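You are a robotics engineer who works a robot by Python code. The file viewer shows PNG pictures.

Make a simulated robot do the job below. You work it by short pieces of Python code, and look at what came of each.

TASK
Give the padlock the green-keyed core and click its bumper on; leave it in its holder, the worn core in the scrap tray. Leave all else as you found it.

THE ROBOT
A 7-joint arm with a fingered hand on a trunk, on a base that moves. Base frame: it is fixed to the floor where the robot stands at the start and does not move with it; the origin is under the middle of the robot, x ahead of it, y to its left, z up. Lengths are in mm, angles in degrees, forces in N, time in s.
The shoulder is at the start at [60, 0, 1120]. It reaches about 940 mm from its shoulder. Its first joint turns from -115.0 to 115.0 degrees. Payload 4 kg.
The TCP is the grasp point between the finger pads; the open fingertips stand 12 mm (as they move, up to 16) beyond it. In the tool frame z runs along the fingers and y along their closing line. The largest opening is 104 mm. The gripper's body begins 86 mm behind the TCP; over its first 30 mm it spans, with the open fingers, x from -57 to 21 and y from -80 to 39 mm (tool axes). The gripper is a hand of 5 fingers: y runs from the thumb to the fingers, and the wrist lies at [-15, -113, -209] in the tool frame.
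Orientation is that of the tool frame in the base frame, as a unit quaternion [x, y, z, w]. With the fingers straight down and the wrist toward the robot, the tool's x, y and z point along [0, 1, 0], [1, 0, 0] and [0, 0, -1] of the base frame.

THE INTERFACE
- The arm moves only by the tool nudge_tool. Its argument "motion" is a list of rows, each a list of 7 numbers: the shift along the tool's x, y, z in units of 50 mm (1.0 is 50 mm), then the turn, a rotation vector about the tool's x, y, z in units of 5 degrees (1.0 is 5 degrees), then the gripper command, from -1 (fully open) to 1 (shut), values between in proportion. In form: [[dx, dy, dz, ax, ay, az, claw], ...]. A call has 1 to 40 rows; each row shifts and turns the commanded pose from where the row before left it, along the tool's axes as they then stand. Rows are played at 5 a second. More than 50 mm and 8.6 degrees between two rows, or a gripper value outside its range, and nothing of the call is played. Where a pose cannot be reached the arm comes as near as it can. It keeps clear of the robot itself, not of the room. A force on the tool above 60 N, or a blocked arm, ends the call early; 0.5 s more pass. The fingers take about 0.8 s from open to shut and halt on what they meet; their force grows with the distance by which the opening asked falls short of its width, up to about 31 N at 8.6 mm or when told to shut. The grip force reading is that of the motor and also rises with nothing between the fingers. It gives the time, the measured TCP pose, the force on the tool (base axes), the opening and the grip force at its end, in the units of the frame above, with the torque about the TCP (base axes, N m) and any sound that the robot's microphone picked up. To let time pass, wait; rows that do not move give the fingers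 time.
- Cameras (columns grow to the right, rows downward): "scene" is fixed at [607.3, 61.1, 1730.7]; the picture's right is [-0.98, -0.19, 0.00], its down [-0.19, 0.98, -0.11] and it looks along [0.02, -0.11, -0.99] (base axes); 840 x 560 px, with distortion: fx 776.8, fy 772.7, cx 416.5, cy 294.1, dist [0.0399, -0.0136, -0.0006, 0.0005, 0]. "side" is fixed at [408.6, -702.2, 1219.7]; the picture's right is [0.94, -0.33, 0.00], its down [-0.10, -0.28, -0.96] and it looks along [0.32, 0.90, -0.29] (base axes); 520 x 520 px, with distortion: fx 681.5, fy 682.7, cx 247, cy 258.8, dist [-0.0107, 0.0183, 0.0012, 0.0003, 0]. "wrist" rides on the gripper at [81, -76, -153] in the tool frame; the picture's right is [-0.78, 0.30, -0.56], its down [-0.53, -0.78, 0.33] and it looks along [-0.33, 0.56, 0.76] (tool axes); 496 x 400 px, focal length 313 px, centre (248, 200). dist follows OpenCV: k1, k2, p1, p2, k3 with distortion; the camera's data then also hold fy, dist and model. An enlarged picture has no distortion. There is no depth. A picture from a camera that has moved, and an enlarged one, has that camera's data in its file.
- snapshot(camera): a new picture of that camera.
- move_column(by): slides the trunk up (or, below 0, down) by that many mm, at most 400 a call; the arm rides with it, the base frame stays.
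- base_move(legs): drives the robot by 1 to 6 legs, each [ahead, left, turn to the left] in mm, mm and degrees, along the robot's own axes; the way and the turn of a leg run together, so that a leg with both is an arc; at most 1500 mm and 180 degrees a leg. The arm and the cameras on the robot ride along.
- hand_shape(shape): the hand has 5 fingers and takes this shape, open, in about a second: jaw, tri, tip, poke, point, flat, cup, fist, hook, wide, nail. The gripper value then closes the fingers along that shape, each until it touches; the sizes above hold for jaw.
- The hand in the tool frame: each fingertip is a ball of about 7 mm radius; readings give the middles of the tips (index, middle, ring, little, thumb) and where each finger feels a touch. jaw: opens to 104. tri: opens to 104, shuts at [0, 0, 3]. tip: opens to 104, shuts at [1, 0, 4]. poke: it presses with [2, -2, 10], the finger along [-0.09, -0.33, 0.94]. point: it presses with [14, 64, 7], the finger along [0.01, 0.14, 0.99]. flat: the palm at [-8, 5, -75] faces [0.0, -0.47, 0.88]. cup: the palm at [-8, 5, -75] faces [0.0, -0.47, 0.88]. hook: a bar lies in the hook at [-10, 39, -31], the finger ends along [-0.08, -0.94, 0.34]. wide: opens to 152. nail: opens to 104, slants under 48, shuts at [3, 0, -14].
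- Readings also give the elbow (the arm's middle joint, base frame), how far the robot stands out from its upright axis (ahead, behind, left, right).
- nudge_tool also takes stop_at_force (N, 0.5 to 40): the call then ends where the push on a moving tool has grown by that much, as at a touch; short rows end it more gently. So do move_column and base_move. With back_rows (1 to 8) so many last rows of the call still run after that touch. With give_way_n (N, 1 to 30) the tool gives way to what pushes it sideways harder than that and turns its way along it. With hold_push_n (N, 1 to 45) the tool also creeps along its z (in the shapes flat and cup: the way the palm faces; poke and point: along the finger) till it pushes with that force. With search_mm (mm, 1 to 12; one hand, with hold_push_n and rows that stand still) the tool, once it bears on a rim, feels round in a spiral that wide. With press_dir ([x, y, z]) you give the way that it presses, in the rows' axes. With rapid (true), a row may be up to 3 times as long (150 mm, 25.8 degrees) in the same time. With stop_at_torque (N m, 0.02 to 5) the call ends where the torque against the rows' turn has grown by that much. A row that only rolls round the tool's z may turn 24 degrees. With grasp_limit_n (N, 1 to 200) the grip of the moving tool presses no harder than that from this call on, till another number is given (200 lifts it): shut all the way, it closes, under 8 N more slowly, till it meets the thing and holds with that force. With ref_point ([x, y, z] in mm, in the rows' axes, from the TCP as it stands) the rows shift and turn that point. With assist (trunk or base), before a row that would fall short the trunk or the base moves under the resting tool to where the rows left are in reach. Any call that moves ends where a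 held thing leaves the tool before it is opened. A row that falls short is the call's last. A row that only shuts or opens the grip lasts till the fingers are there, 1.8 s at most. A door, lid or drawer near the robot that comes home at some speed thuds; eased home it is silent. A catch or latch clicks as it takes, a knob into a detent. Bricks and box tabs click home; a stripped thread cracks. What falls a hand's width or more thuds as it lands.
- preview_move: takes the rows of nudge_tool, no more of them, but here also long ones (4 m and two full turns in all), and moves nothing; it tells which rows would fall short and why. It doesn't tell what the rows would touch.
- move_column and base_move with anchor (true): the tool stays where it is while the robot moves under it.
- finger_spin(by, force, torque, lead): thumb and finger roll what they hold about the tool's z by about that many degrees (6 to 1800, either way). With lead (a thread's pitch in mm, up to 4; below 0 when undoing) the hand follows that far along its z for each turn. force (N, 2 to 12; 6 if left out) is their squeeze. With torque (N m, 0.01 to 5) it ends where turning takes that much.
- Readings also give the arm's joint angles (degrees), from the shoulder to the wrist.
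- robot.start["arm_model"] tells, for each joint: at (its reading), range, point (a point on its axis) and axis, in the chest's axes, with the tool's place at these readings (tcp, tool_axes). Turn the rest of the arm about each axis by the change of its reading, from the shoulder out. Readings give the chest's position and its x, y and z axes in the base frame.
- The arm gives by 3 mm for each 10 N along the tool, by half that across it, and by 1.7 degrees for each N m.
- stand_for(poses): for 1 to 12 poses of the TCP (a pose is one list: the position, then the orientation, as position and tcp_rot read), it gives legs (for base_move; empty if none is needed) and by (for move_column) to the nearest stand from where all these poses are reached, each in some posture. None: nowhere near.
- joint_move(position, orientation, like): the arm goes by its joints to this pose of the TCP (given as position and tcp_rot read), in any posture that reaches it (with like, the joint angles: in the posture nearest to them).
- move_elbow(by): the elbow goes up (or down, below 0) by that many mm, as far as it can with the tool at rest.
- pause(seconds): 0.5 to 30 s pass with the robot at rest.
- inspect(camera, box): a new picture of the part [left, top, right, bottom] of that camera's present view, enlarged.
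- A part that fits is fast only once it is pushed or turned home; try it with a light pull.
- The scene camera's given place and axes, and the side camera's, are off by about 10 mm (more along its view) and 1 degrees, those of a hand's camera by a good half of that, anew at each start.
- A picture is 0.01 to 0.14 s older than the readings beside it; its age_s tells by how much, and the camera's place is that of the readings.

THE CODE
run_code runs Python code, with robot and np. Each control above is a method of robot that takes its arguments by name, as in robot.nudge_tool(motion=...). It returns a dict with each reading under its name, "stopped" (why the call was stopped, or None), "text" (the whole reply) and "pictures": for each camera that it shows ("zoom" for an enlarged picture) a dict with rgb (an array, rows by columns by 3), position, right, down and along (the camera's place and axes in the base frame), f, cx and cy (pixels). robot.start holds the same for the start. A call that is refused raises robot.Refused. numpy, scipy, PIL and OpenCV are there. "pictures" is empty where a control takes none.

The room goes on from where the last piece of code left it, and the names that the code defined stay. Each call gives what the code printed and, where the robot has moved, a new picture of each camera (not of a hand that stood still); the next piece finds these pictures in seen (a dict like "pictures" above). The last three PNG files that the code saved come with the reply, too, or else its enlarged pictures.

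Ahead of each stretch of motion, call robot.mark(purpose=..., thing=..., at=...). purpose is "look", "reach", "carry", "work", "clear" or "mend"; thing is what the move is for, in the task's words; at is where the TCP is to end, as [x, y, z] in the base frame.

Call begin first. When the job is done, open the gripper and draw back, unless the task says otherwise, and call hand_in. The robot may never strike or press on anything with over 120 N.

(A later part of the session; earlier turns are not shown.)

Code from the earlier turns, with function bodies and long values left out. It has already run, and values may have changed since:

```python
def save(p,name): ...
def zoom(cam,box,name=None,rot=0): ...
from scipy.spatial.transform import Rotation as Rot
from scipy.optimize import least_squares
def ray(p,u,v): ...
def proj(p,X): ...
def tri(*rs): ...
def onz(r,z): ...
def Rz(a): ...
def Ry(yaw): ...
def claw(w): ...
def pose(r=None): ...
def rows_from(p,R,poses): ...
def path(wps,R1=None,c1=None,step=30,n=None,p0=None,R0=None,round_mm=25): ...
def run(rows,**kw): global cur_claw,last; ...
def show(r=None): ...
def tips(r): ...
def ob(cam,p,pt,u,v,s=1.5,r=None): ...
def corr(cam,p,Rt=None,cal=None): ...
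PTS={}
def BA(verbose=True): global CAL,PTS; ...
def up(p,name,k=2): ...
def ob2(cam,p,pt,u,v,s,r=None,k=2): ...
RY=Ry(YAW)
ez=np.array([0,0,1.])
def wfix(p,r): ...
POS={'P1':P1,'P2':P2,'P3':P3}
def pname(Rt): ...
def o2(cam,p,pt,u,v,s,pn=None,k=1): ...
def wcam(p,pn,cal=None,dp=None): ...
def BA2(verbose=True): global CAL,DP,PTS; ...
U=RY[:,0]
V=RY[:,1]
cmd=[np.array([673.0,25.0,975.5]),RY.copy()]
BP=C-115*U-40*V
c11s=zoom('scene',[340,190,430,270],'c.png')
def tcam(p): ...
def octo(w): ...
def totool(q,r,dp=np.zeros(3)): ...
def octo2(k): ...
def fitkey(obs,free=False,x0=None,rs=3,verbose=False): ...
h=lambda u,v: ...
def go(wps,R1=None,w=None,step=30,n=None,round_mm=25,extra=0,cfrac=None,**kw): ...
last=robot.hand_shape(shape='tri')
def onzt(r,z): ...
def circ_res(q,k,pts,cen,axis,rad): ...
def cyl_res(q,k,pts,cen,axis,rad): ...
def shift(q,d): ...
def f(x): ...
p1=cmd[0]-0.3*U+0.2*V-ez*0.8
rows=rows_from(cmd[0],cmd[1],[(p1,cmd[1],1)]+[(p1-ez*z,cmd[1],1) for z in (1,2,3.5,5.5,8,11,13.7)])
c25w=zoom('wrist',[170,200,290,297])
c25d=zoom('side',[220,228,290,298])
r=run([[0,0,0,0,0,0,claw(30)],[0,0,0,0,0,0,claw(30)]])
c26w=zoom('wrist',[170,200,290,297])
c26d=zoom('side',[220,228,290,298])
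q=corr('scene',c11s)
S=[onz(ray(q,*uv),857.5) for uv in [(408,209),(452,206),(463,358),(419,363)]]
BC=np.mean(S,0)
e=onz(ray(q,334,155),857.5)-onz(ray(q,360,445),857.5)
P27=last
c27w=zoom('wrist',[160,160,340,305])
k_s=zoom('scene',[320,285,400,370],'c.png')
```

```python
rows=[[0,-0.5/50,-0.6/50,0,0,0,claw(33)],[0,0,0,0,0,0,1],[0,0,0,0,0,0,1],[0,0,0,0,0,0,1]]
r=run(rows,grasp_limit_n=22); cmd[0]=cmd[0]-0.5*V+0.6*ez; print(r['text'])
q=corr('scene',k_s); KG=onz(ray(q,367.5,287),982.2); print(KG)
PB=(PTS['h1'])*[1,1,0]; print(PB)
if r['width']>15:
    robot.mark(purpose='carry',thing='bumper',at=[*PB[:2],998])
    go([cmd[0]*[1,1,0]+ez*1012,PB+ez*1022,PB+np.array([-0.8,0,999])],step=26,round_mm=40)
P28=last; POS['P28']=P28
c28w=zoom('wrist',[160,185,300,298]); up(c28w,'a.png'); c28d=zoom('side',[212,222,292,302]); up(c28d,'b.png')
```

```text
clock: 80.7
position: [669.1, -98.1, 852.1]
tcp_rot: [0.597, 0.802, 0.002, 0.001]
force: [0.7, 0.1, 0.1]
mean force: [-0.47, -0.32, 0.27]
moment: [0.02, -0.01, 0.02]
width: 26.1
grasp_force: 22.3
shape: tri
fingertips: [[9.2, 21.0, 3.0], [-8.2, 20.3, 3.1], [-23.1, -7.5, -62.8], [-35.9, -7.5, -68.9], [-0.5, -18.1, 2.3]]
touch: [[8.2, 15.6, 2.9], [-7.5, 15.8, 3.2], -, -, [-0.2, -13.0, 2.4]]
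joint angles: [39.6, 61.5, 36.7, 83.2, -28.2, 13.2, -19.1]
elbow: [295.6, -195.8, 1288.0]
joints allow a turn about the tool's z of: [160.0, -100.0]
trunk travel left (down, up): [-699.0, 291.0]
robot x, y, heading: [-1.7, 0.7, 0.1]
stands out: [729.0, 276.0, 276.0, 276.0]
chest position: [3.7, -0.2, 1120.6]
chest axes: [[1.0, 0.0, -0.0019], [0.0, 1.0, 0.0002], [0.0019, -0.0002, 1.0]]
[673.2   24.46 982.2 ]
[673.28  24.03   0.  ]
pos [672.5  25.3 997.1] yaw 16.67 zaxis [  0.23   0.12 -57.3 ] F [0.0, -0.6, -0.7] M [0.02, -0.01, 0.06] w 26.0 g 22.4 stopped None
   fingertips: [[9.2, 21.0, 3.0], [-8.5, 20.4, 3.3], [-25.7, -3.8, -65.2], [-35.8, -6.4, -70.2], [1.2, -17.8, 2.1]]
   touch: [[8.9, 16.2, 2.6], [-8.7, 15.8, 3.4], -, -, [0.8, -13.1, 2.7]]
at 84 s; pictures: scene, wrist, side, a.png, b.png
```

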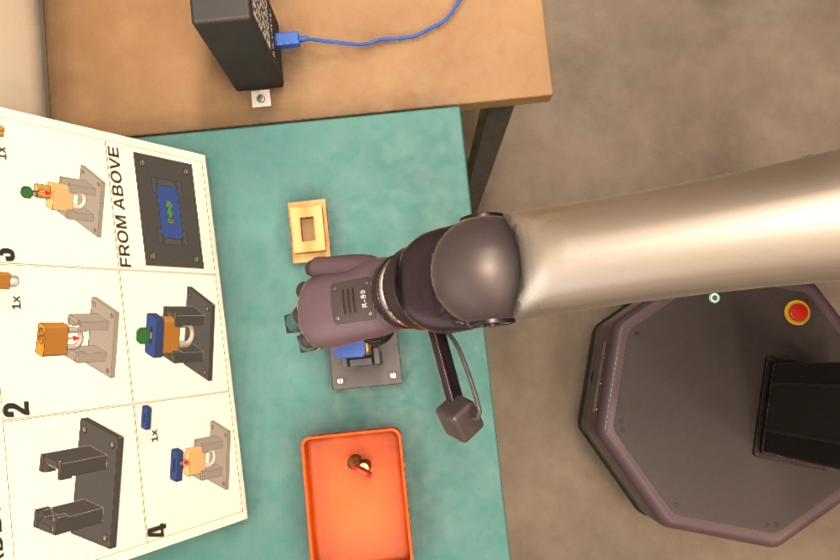

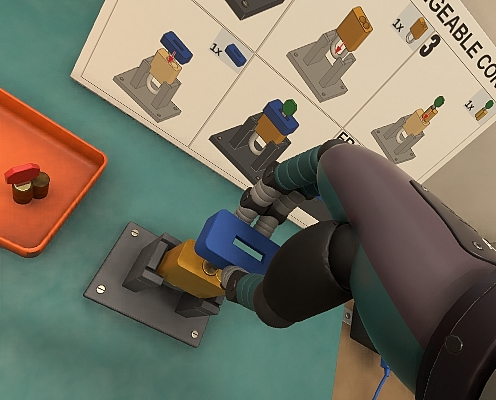

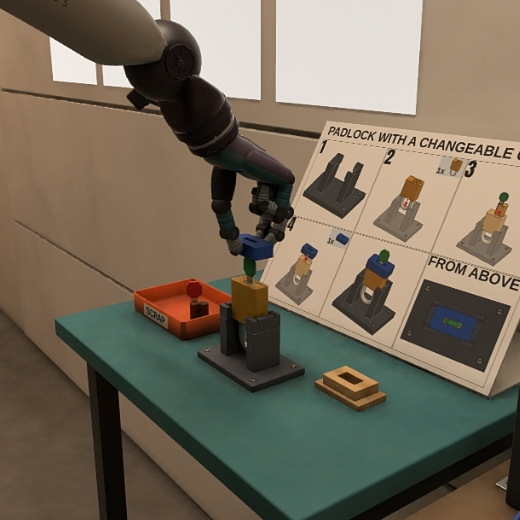

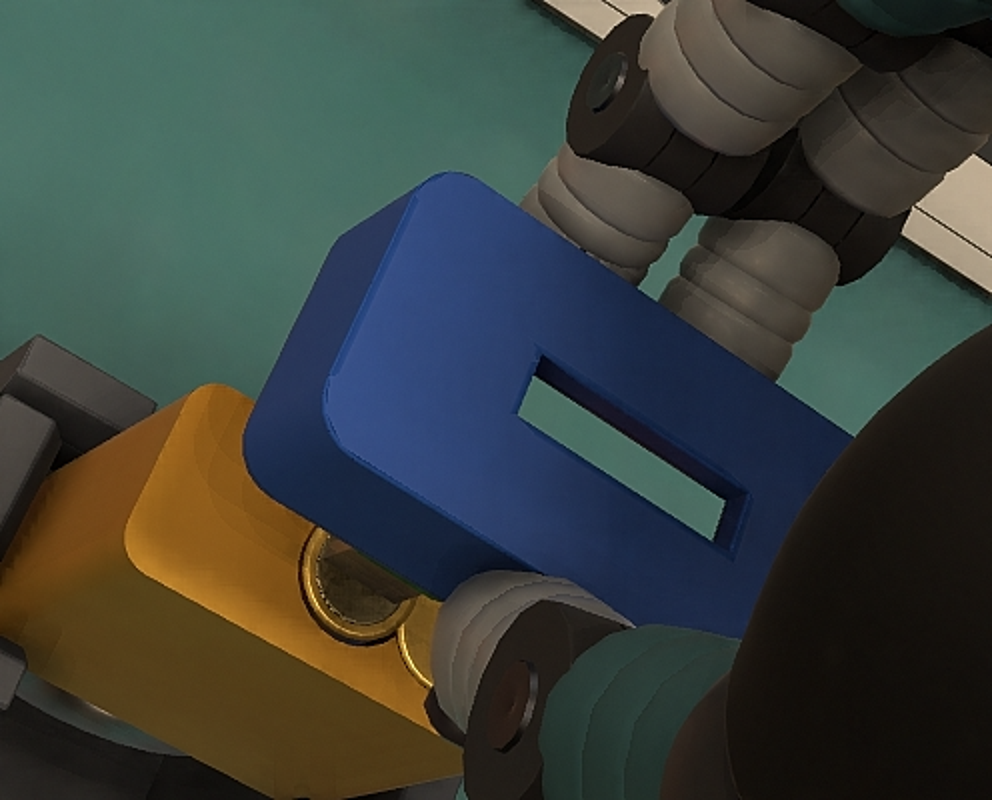

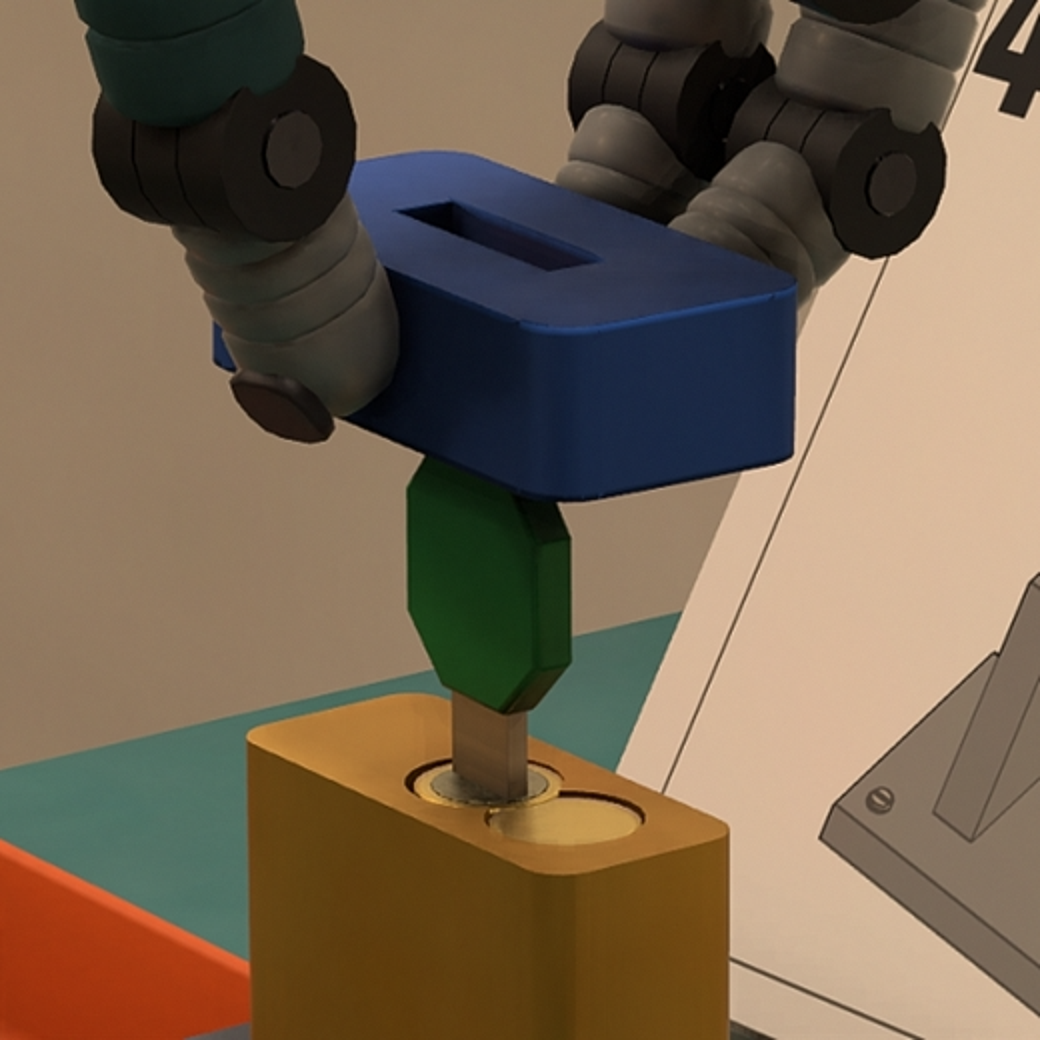

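```python
def line_res(q,k,pts,P,dr): return [ (lambda o,d:(P-o)@(np.cross(d,dr)/np.linalg.norm(np.cross(d,dr))))(*ray(q,(uv[0]+.5)/k-.5,(uv[1]+.5)/k-.5)) for uv in pts]
def fitb(cw,cd,Pr,wslot,dslot,hole,wl,dl,z0,dh):
    qw0=wcam(cw,Pr); qd0=corr('side',cd); sw=qw0['f']*2/215; sdd=qd0['f']*2/805
    def f(x):
        Rc=Rot.from_rotvec(x[3:6],degrees=True).as_matrix(); ax=Rc@ez; uu=Rc@U; vv=Rc@V
        sl,sv,W,Lb,H=x[12:17]; c=x[:3]
        qw=shift(qw0,x[6:9]); qd=shift(qd0,x[9:12]); r=[]
        cor={'FL':c+uu*sl/2+vv*sv/2,'NL':c+uu*sl/2-vv*sv/2,'NR':c-uu*sl/2-vv*sv/2,'FR':c-uu*sl/2+vv*sv/2}
        for n,uv in wslot.items(): r+=list((proj(qw,cor[n])*2+.5-uv)/sw*.6)
        for n,uv in dslot.items(): r+=list((proj(qd,cor[n])*2+.5-uv)/sdd*.6)
        r+=circ_res(qw,2,hole,PTS['h1'],ez,7.26)
        L={'ft':(c+vv*W/2,uu),'nt':(c-vv*W/2,uu),'nb':(c-vv*W/2-ax*H,uu),'rt':(c-uu*Lb/2,vv),'rb':(c-uu*Lb/2-ax*H,vv),'lt':(c+uu*Lb/2,vv),'lb':(c+uu*Lb/2-ax*H,vv)}
        for n,p in wl.items(): r+=list(np.array(line_res(qw,2,p,*L[n]))*.6)
        for n,p in dl.items(): r+=list(np.array(line_res(qd,2,p,*L[n]))*.6)
        for n,uv in dh.items(): r+=list((proj(qd,PTS[n])*2+.5-uv)/sdd)
        return np.r_[np.array(r)/0.1,x[6:9]/1.0,x[9:12]/0.5]
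    s=least_squares(f,np.r_[PB+ez*z0,np.zeros(9),24.9,6.8,28,56,16]); x=s.x
    print(x,np.sqrt(np.mean(s.fun**2))); print(np.sqrt(np.diag(np.linalg.inv(s.jac.T@s.jac))))
    d=x[:3]-PB; print('offset U,V,z',d@U,d@V,d[2],'rot U,V,z',x[3:6]@U,x[3:6]@V,x[5]); return x
x=fitb(c28w,c28d,P28,{'FL':(539,347),'NL':(513,414),'NR':(734,560),'FR':(751,494)},{'NL':(397,211),'FL':(449,201),'NR':(548,271),'FR':(600,260)},
 [(316,527),(299,570),(311,615),(345,642),(375,643),(398,633)],
 {'ft':[(520,205),(775,383)],'nt':[(345,453),(540,572)],'nb':[(275,501),(420,591)],'lt':[(412,198),(332,372)],'lb':[(332,247),(250,415)]},
 {'nt':[(400,273),(520,323)],'nb':[(345,418),(525,496)],'rt':[(590,330),(780,294)],'rb':[(590,499),(780,463)],'ft':[(500,162),(770,267)]},1002,{'h1':(485,783),'h2':(565,819)})
print('key off',(KG-PB)@U,(KG-PB)@V)
```

```text
[ 675.15   24.86 1001.75   -0.12    1.24   -1.46    0.85   -0.41    0.54
   -0.     -0.04    0.07   24.85    6.39   29.37   58.03   15.56] 0.9975388749343497
[0.09 0.09 0.1  0.18 0.28 0.21 0.25 0.15 0.51 0.17 0.44 0.18 0.15 0.13
 0.2  0.26 0.11]
offset U,V,z 0.274467817940997 2.0284634012543807 1001.7542251406525 rot U,V,z 1.223439348979899 0.23328091779892432 -1.4592911259532546
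key off 0.43785132081140393 0.039903450125931605
at 84 s; pictures: none, as the robot has not moved
```

```python
robot.mark(purpose='work',thing='bumper onto the padlock',at=[*PB[:2],949])
Mc=Rot.from_rotvec(-(x[3:6]+[0,0,0.5]),degrees=True).as_matrix()
top=cmd[0]+np.array([*(x[:2]-pose()[0][:2]),4.0])
pn=top-1.75*V-0.1*U-ez*12.7+Mc@(cmd[0]-top); print(pn-cmd[0])
go([pn],Mc@cmd[1],n=4,extra=1,stop_at_force=4)
P29=last
c29w=zoom('wrist',[160,185,300,298]); up(c29w,'a.png'); c29d=zoom('side',[212,222,292,302]); up(c29d,'b.png')
```

```text
[ -1.57  -0.62 -12.76]
pos [670.2  23.8 985.3] yaw 17.57 zaxis [  1.16   0.43 -57.29] F [-0.7, -0.7, -0.8] M [-0.02, -0.01, -0.01] w 26.0 g 21.9 stopped None
   fingertips: [[9.2, 21.0, 3.0], [-8.5, 20.4, 3.3], [-25.7, -3.8, -65.2], [-35.8, -6.4, -70.2], [1.2, -17.8, 2.1]]
   touch: [[9.6, 15.9, 3.1], [-7.7, 15.9, 3.1], -, -, [1.0, -12.4, 2.2]]
at 86 s; pictures: scene, wrist, side, a.png, b.png
```

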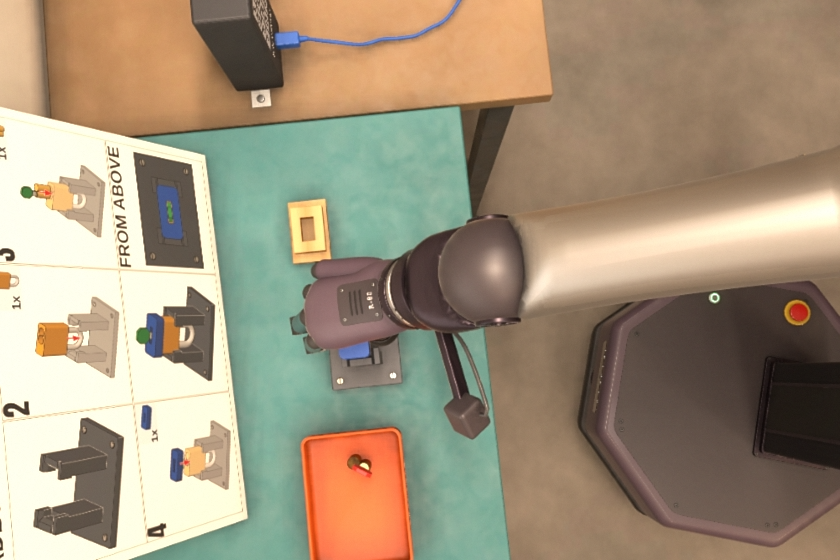

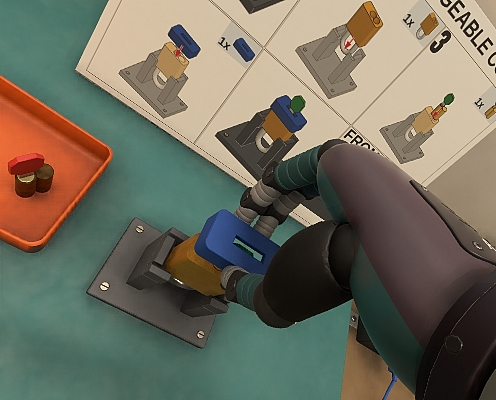

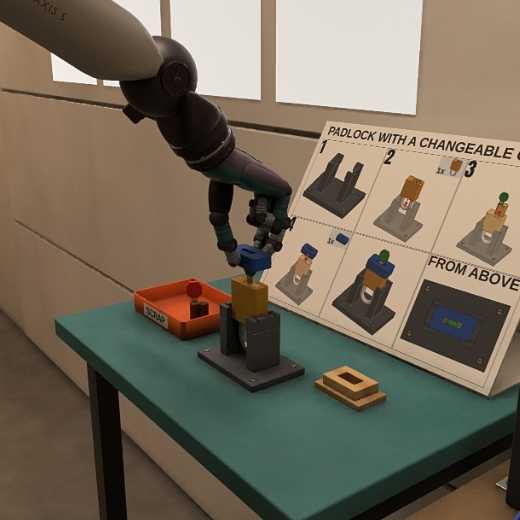

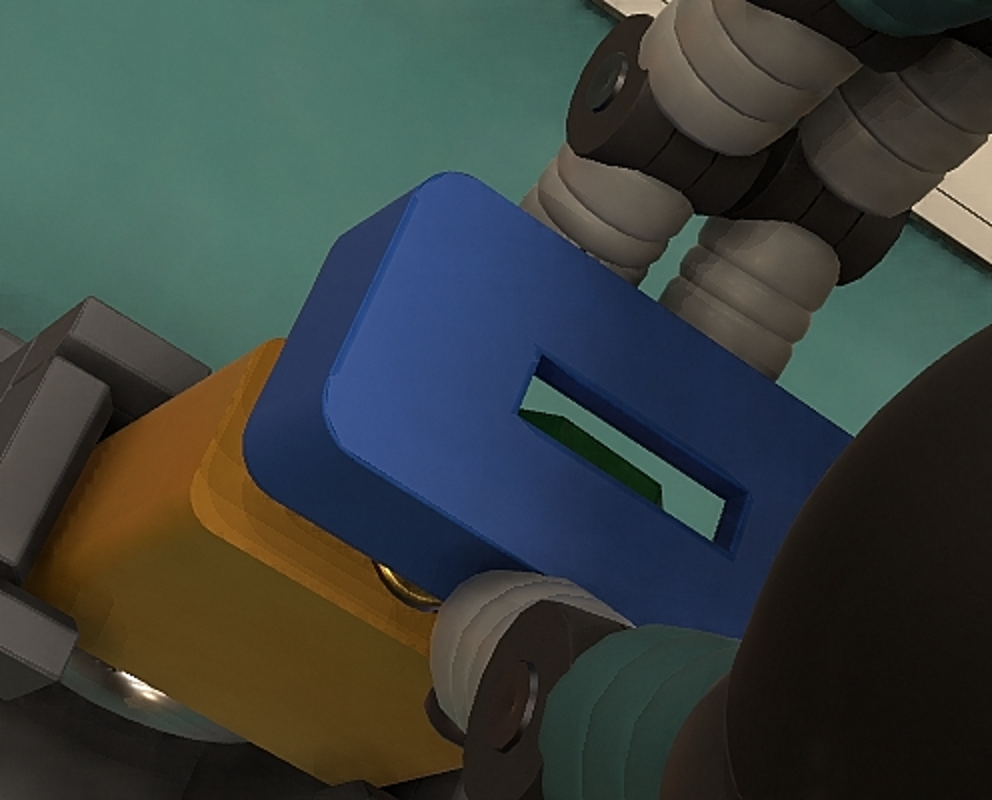

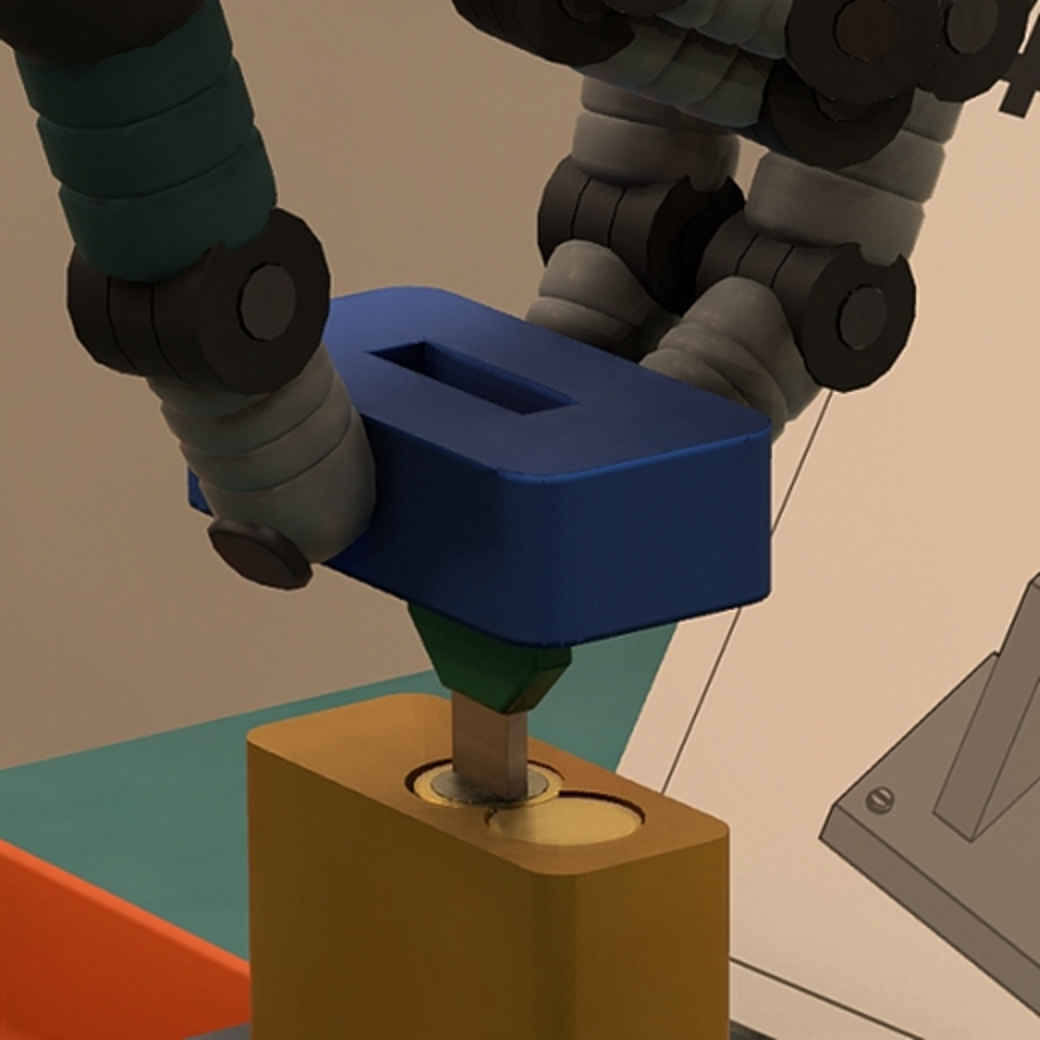

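```python
x=fitb(c29w,c29d,P29,{'FL':(539,347),'NL':(513,414),'NR':(734,560),'FR':(751,494)},{'NL':(369,352),'FL':(424,341),'NR':(523,415),'FR':(576,402)},
 [(373,563),(385,586),(405,603),(436,611)],
 {'ft':[(520,205),(775,383)],'nt':[(345,453),(540,572)],'nb':[(275,501),(420,591)],'lt':[(412,198),(332,372)],'lb':[(332,247),(250,415)]},
 {'nt':[(375,420),(497,471)],'nb':[(325,565),(503,641)],'rt':[(570,476),(755,434)],'rb':[(570,644),(757,602)],'ft':[(470,297),(748,407)]},989,{'h1':(485,783),'h2':(565,819)})
```

```text
[672.52  24.55 988.8   -0.04   0.19  -0.69   0.63   0.74  -0.68   0.
  -0.06   0.07  24.82   6.5   29.37  57.93  15.62] 0.8744854121052508
[0.09 0.12 0.1  0.19 0.29 0.21 0.31 0.2  0.57 0.17 0.44 0.18 0.15 0.13
 0.21 0.28 0.11]
offset U,V,z 0.7103122079955666 -0.5857130835295538 988.802735696949 rot U,V,z 0.1907612208385816 0.01574360030564198 -0.6889200251714661
at 86 s; pictures: none, as the robot has not moved
```

```python
p1=cmd[0]-0.35*U+0.3*V-ez*1.0
rows=rows_from(cmd[0],cmd[1],[(p1,cmd[1],1)]+[(p1-ez*z,cmd[1],1) for z in (1.5,3,5,8,12,16,19,20.3,20.3)])
r=run(rows,stop_at_force=3); print(r['text'])
cmd[0]=p1-ez*20.3 if not r['stopped'] else np.array([*p1[:2],r['position'][2]])
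P30=last
c30w=zoom('wrist',[160,185,300,298]); up(c30w,'a.png'); c30d=zoom('side',[212,242,292,322]); up(c30d,'b.png')
```

```text
clock: 87.7
position: [671.7, 25.1, 963.5]
tcp_rot: [0.591, 0.806, 0.009, 0.007]
force: [-0.5, 0.9, 0.5]
moment: [0.0, -0.01, -0.02]
width: 26.0
grasp_force: 21.7
shape: tri
fingertips: [[9.2, 21.0, 3.0], [-8.5, 20.4, 3.3], [-25.7, -3.8, -65.2], [-35.8, -6.4, -70.2], [1.2, -17.8, 2.1]]
touch: [[9.1, 16.0, 2.8], [-8.2, 16.3, 2.7], -, -, [1.3, -13.6, 2.5]]
joint angles: [26.0, 45.1, 34.2, 87.7, -26.8, 17.7, -2.5]
elbow: [283.4, -107.6, 1366.1]
joints allow a turn about the tool's z of: [150.0, -110.0]
trunk travel left (down, up): [-699.0, 291.0]
robot x, y, heading: [-1.7, 0.7, 0.1]
stands out: [732.0, 276.0, 276.0, 276.0]
chest position: [1.1, -0.3, 1119.7]
chest axes: [[1.0, 0.0, -0.0019], [0.0, 1.0, -0.0003], [0.0019, 0.0003, 1.0]]
at 88 s; pictures: scene, wrist, side, a.png, b.png
```

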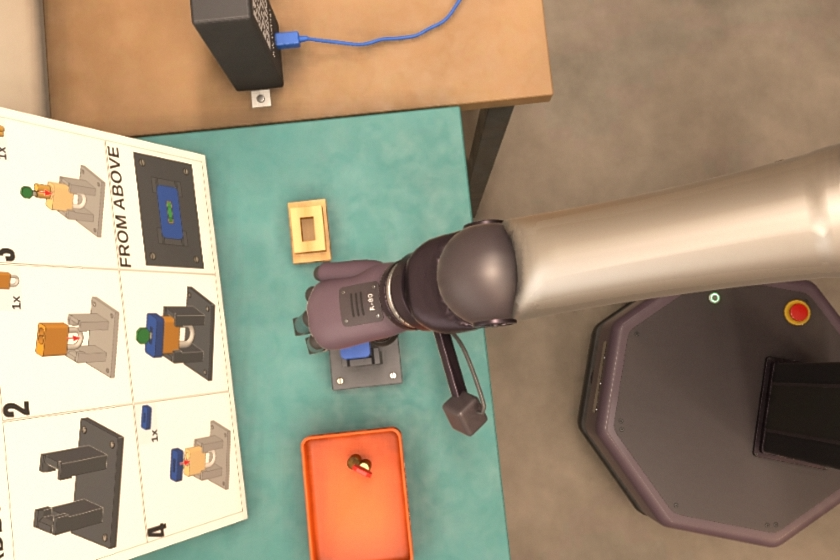

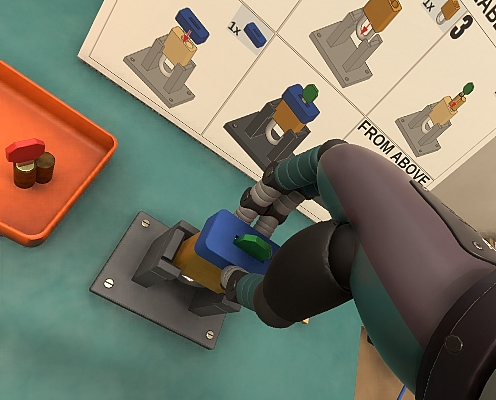

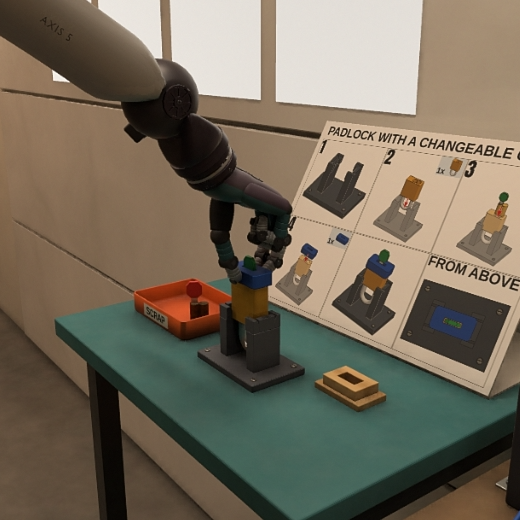

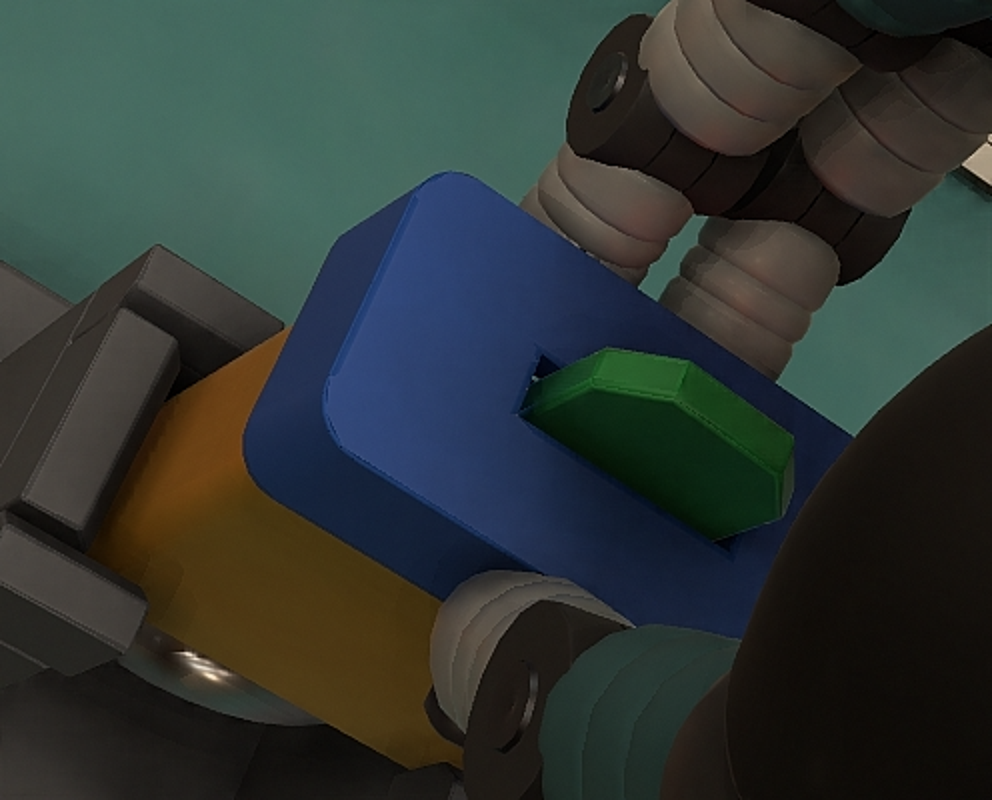

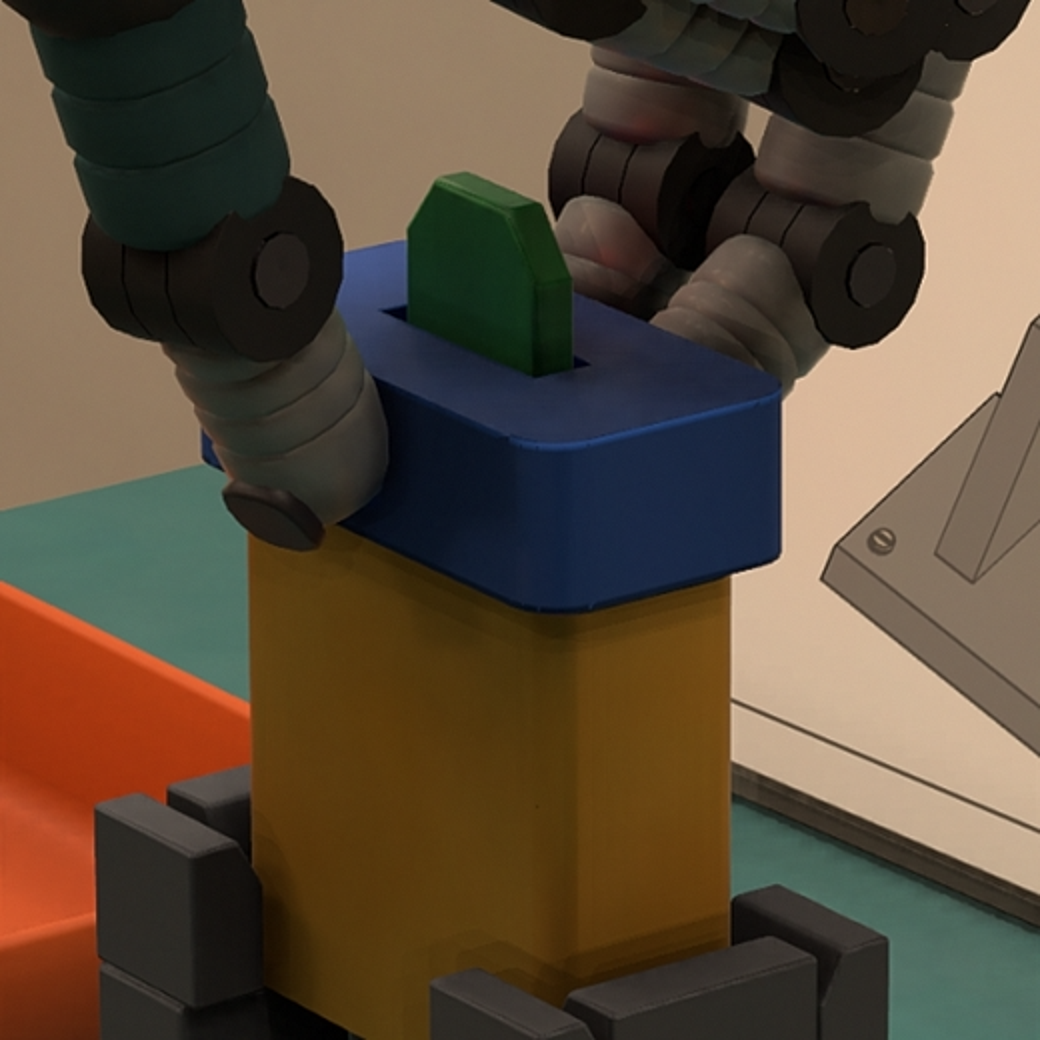

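```python
p1=cmd[0].copy()
rows=rows_from(cmd[0],cmd[1],[(p1-ez*z,cmd[1],1) for z in (1,2,3,5,7.5,10,11.5,13,14,15)])
r=run(rows,stop_at_force=5); print(r['text'])
cmd[0]=p1-ez*15 if not r['stopped'] else np.array([*p1[:2],r['position'][2]])
c31w=zoom('wrist',[160,185,300,298]); up(c31w,'a.png'); c31d=zoom('side',[215,248,285,328],'b.png')
```

```text
clock: 90.0
position: [670.7, 24.2, 950.3]
tcp_rot: [0.591, 0.806, 0.009, 0.007]
force: [-0.8, -0.2, 2.8]
moment: [0.01, 0.02, 0.03]
width: 26.0
grasp_force: 21.7
shape: tri
fingertips: [[8.6, 20.3, 2.7], [-8.5, 20.4, 3.3], [-25.7, -3.8, -65.2], [-35.8, -6.4, -70.2], [1.2, -17.8, 2.1]]
touch: [[8.9, 16.5, 2.8], [-8.1, 16.0, 3.2], -, -, [1.1, -13.6, 2.6]]
joint angles: [25.2, 46.3, 33.0, 87.9, -27.2, 16.1, -2.3]
elbow: [286.7, -108.2, 1357.8]
joints allow a turn about the tool's z of: [150.0, -110.0]
trunk travel left (down, up): [-699.0, 291.0]
robot x, y, heading: [-1.7, 0.7, 0.1]
stands out: [732.0, 276.0, 276.0, 276.0]
chest position: [0.7, -0.3, 1119.8]
chest axes: [[1.0, 0.0, -0.0015], [0.0, 1.0, -0.0003], [0.0015, 0.0003, 1.0]]
at 90 s; pictures: scene, wrist, side, a.png, b.png
```

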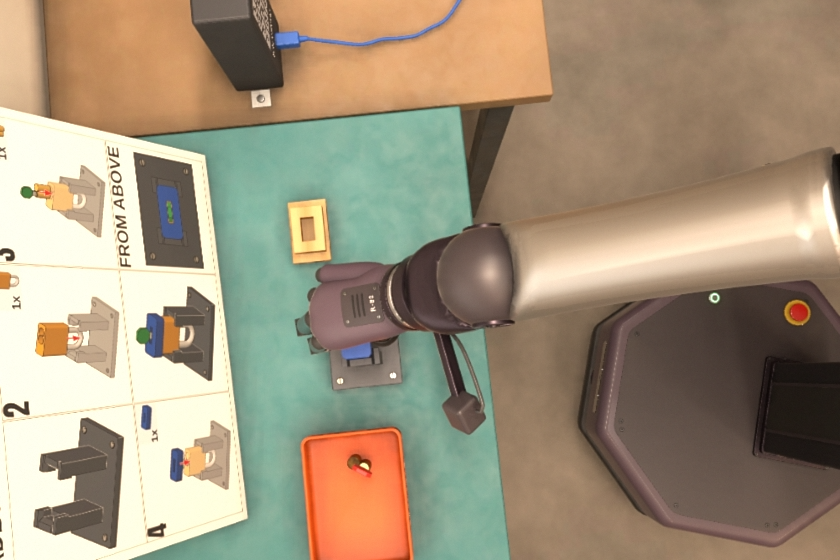

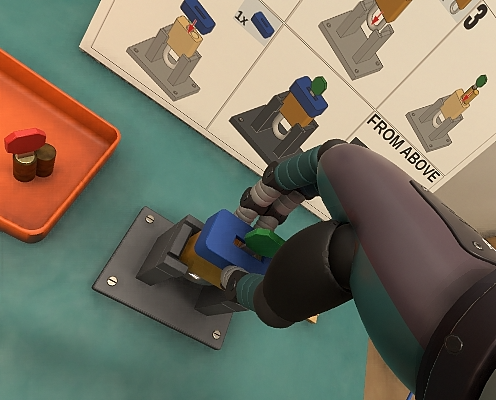

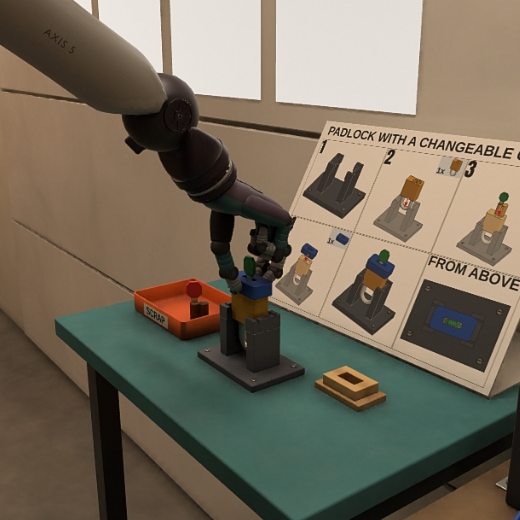

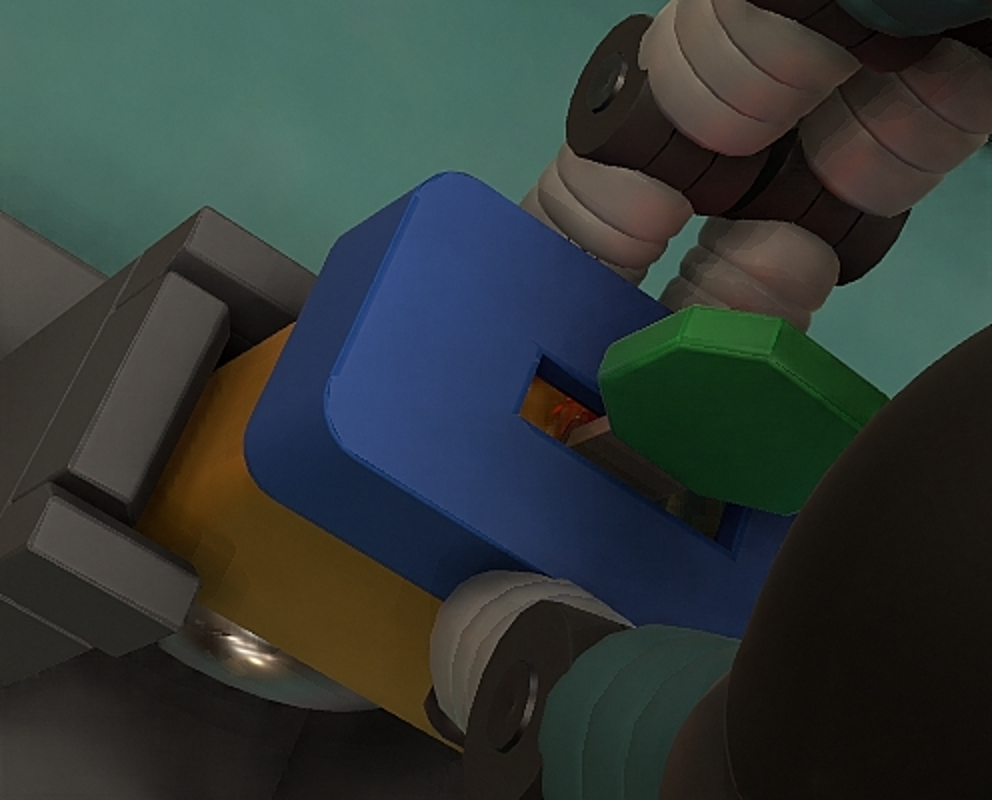

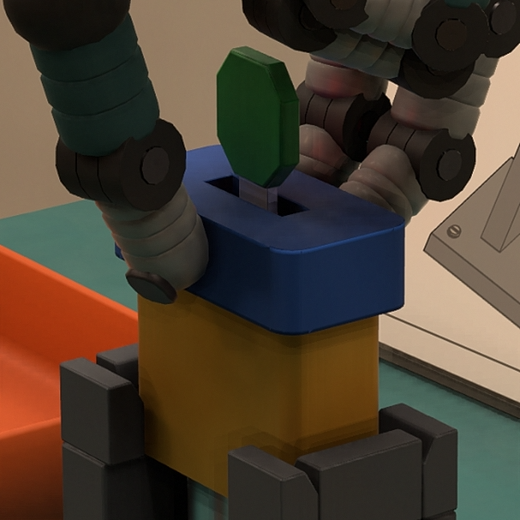

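```python
p1=cmd[0].copy()
rows=rows_from(cmd[0],cmd[1],[(p1-ez*z,cmd[1],1) for z in (0.8,1.6,2.4,3.2,4,4.8,4.8,4.8)])
r=run(rows,stop_at_force=18); print(r['text'])
cmd[0]=p1-ez*4.8 if not r['stopped'] else np.array([*p1[:2],r['position'][2]])
c32w=zoom('wrist',[160,185,300,298]); up(c32w,'a.png'); c32d=zoom('side',[215,248,285,328],'b.png')
```

```text
clock: 91.8
position: [671.2, 25.0, 949.0]
tcp_rot: [0.592, 0.806, 0.011, 0.008]
force: [-2.6, -1.4, 10.9]
mean force: [-2.77, -1.01, 10.37]
moment: [-0.01, 0.03, 0.03]
width: 26.0
grasp_force: 22.0
shape: tri
fingertips: [[8.6, 20.3, 2.7], [-8.5, 20.4, 3.3], [-25.7, -3.8, -65.2], [-35.8, -6.4, -70.2], [1.2, -17.8, 2.1]]
touch: [[8.8, 15.5, 3.1], [-8.1, 15.3, 2.9], -, -, [0.8, -14.1, 2.3]]
joint angles: [25.0, 46.6, 32.7, 87.8, -27.2, 15.8, -2.3]
elbow: [291.9, -106.6, 1360.4]
joints allow a turn about the tool's z of: [160.0, -110.0]
trunk travel left (down, up): [-699.0, 291.0]
robot x, y, heading: [-1.7, 0.7, 0.1]
stands out: [732.0, 276.0, 276.0, 276.0]
chest position: [1.8, 0.7, 1118.0]
chest axes: [[1.0, 0.0, -0.0006], [0.0, 1.0, -0.0002], [0.0006, 0.0002, 1.0]]
heard: snap
at 92 s; pictures: scene, wrist, side, a.png, b.png
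```

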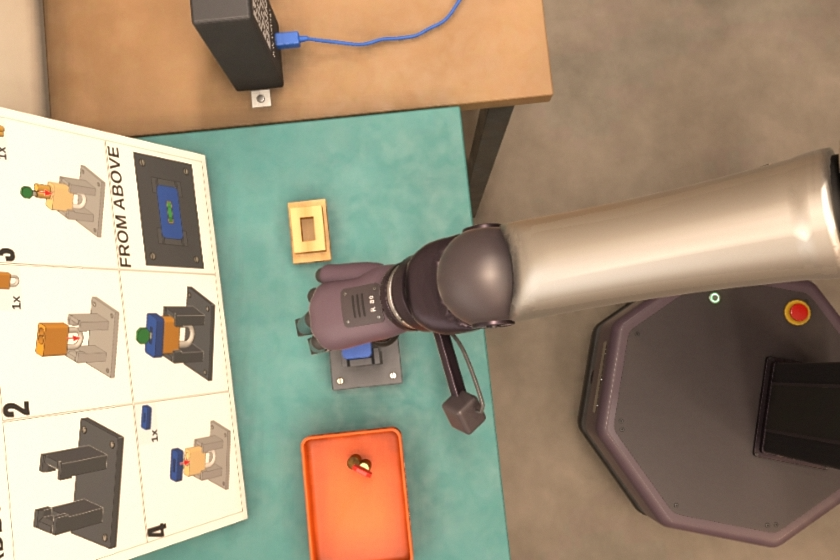

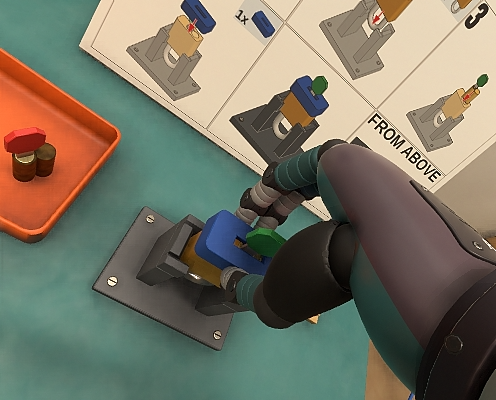

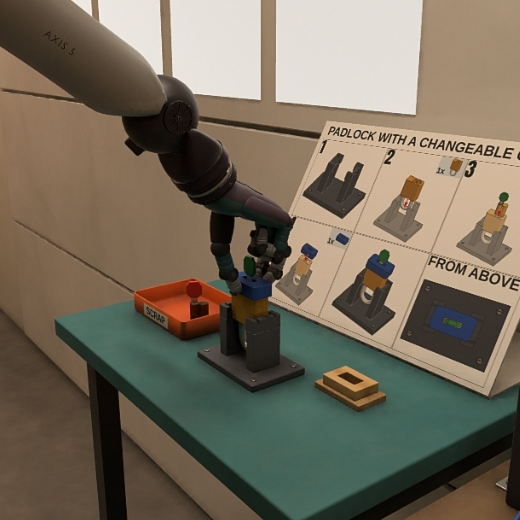

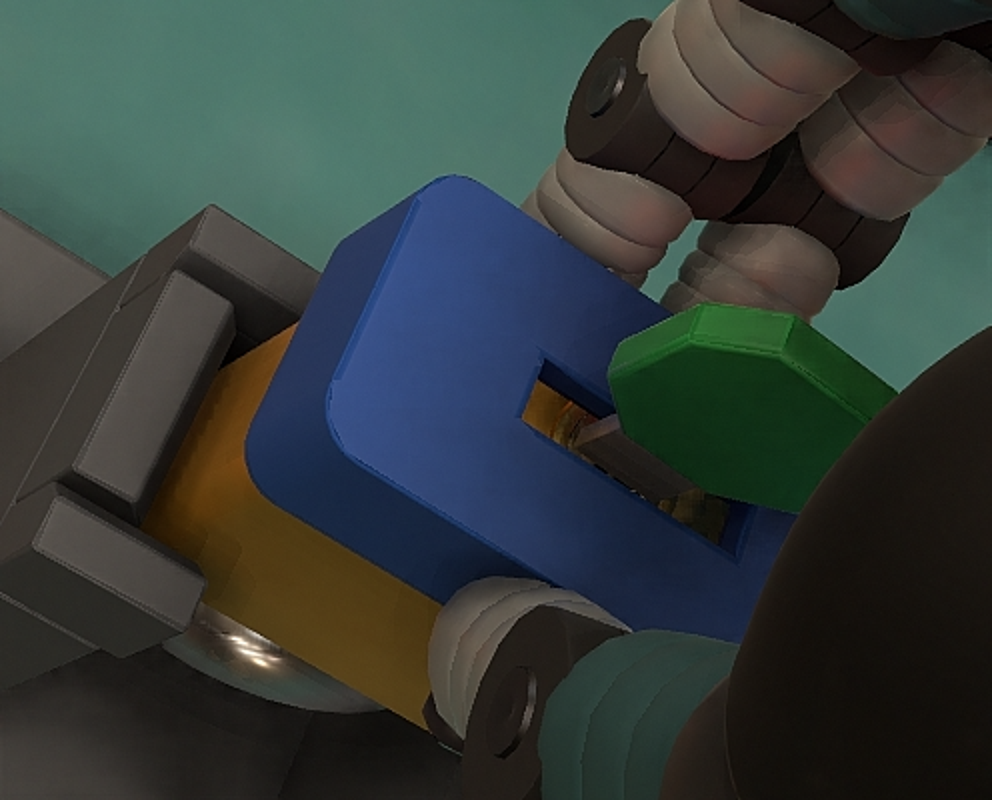

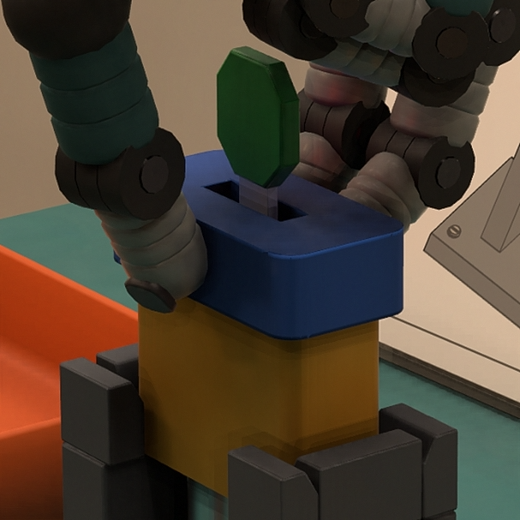

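```python
p1=cmd[0].copy()
rows=rows_from(cmd[0],cmd[1],[(p1+ez*z,cmd[1],1) for z in (1.5,3,4,4.8,4.8,4.8,4.8)])
r=run(rows); print(r['text']); cmd[0]=p1+ez*4.8
c33d=zoom('side',[215,248,285,328],'b.png')
```

```text
clock: 93.3
position: [671.2, 24.9, 949.5]
tcp_rot: [0.591, 0.806, 0.01, 0.007]
force: [-2.0, -0.3, 2.9]
mean force: [-1.46, -0.48, 3.45]
moment: [0.03, -0.01, 0.01]
width: 26.0
grasp_force: 22.0
shape: tri
fingertips: [[8.6, 20.3, 2.7], [-8.5, 20.4, 3.3], [-25.7, -3.8, -65.2], [-35.8, -6.4, -70.2], [1.2, -17.8, 2.1]]
touch: [[8.9, 15.9, 3.1], [-7.3, 14.6, 3.2], -, -, [0.9, -13.8, 2.5]]
joint angles: [25.1, 46.4, 32.9, 87.8, -27.1, 16.1, -2.3]
elbow: [291.1, -105.7, 1360.8]
joints allow a turn about the tool's z of: [150.0, -110.0]
trunk travel left (down, up): [-699.0, 291.0]
robot x, y, heading: [-1.7, 0.7, 0.1]
stands out: [732.0, 276.0, 276.0, 276.0]
chest position: [2.4, -0.9, 1120.2]
chest axes: [[1.0, 0.0, -0.0014], [0.0, 1.0, -0.0002], [0.0014, 0.0002, 1.0]]
at 93 s; pictures: scene, wrist, side, b.png
```

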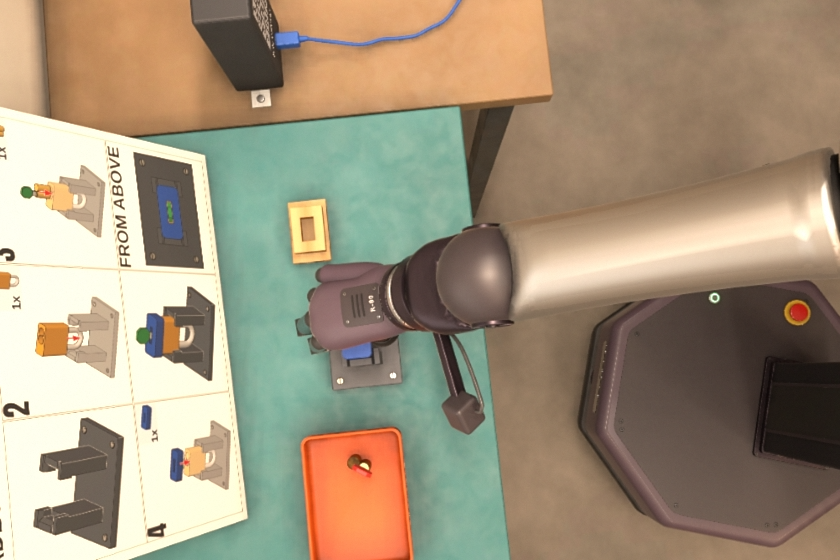

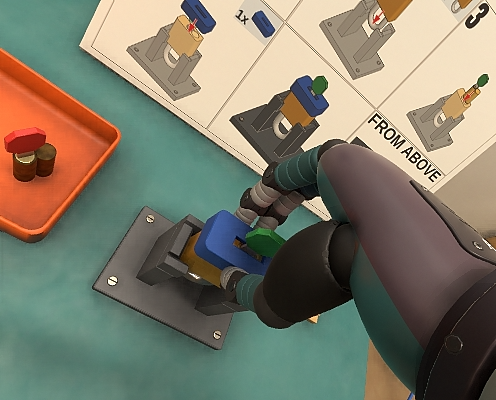

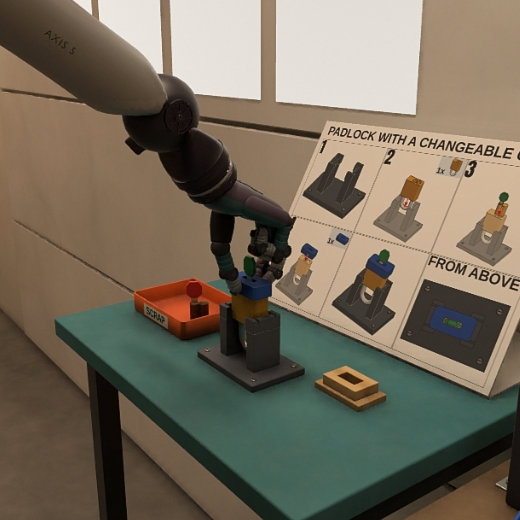

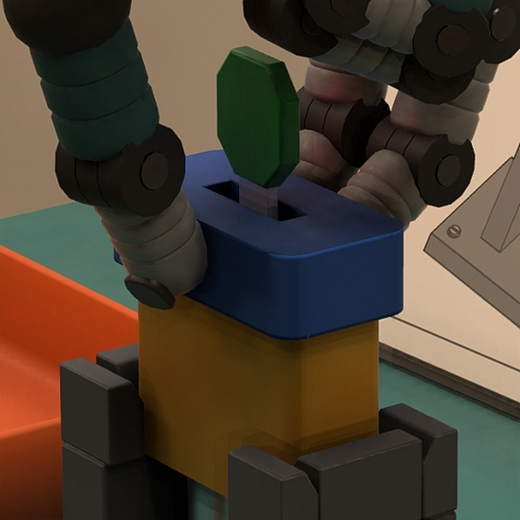

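```python
p1=cmd[0].copy()
rows=rows_from(cmd[0],cmd[1],[(p1+ez*z,cmd[1],1) for z in (1.2,2.4,3.2,3.8,3.8,3.8,3.8)])
r=run(rows); print(r['text']); cmd[0]=p1+ez*3.8
c34d=zoom('side',[215,248,285,328],'b.png')
```

```text
clock: 94.8
position: [672.4, 24.8, 951.3]
tcp_rot: [0.591, 0.806, 0.009, 0.006]
force: [-0.1, -0.5, -4.9]
mean force: [0.16, -0.04, -4.83]
moment: [-0.01, -0.04, -0.03]
width: 25.7
grasp_force: 22.1
shape: tri
fingertips: [[8.6, 20.3, 2.7], [-8.5, 20.4, 3.3], [-25.7, -3.8, -65.2], [-35.8, -6.4, -70.2], [1.2, -17.8, 2.1]]
touch: [[8.7, 15.9, 2.7], [-7.8, 15.2, 2.8], -, -, [1.7, -13.0, 2.4]]
joint angles: [25.2, 46.1, 33.0, 88.0, -27.0, 16.2, -2.3]
elbow: [288.2, -107.5, 1361.9]
joints allow a turn about the tool's z of: [150.0, -110.0]
trunk travel left (down, up): [-699.0, 291.0]
robot x, y, heading: [-1.7, 0.7, 0.1]
stands out: [732.0, 276.0, 276.0, 276.0]
chest position: [2.3, 0.8, 1118.7]
chest axes: [[1.0, 0.0, -0.0023], [0.0, 1.0, -0.0003], [0.0023, 0.0003, 1.0]]
at 95 s; pictures: scene, wrist, side, b.png
```

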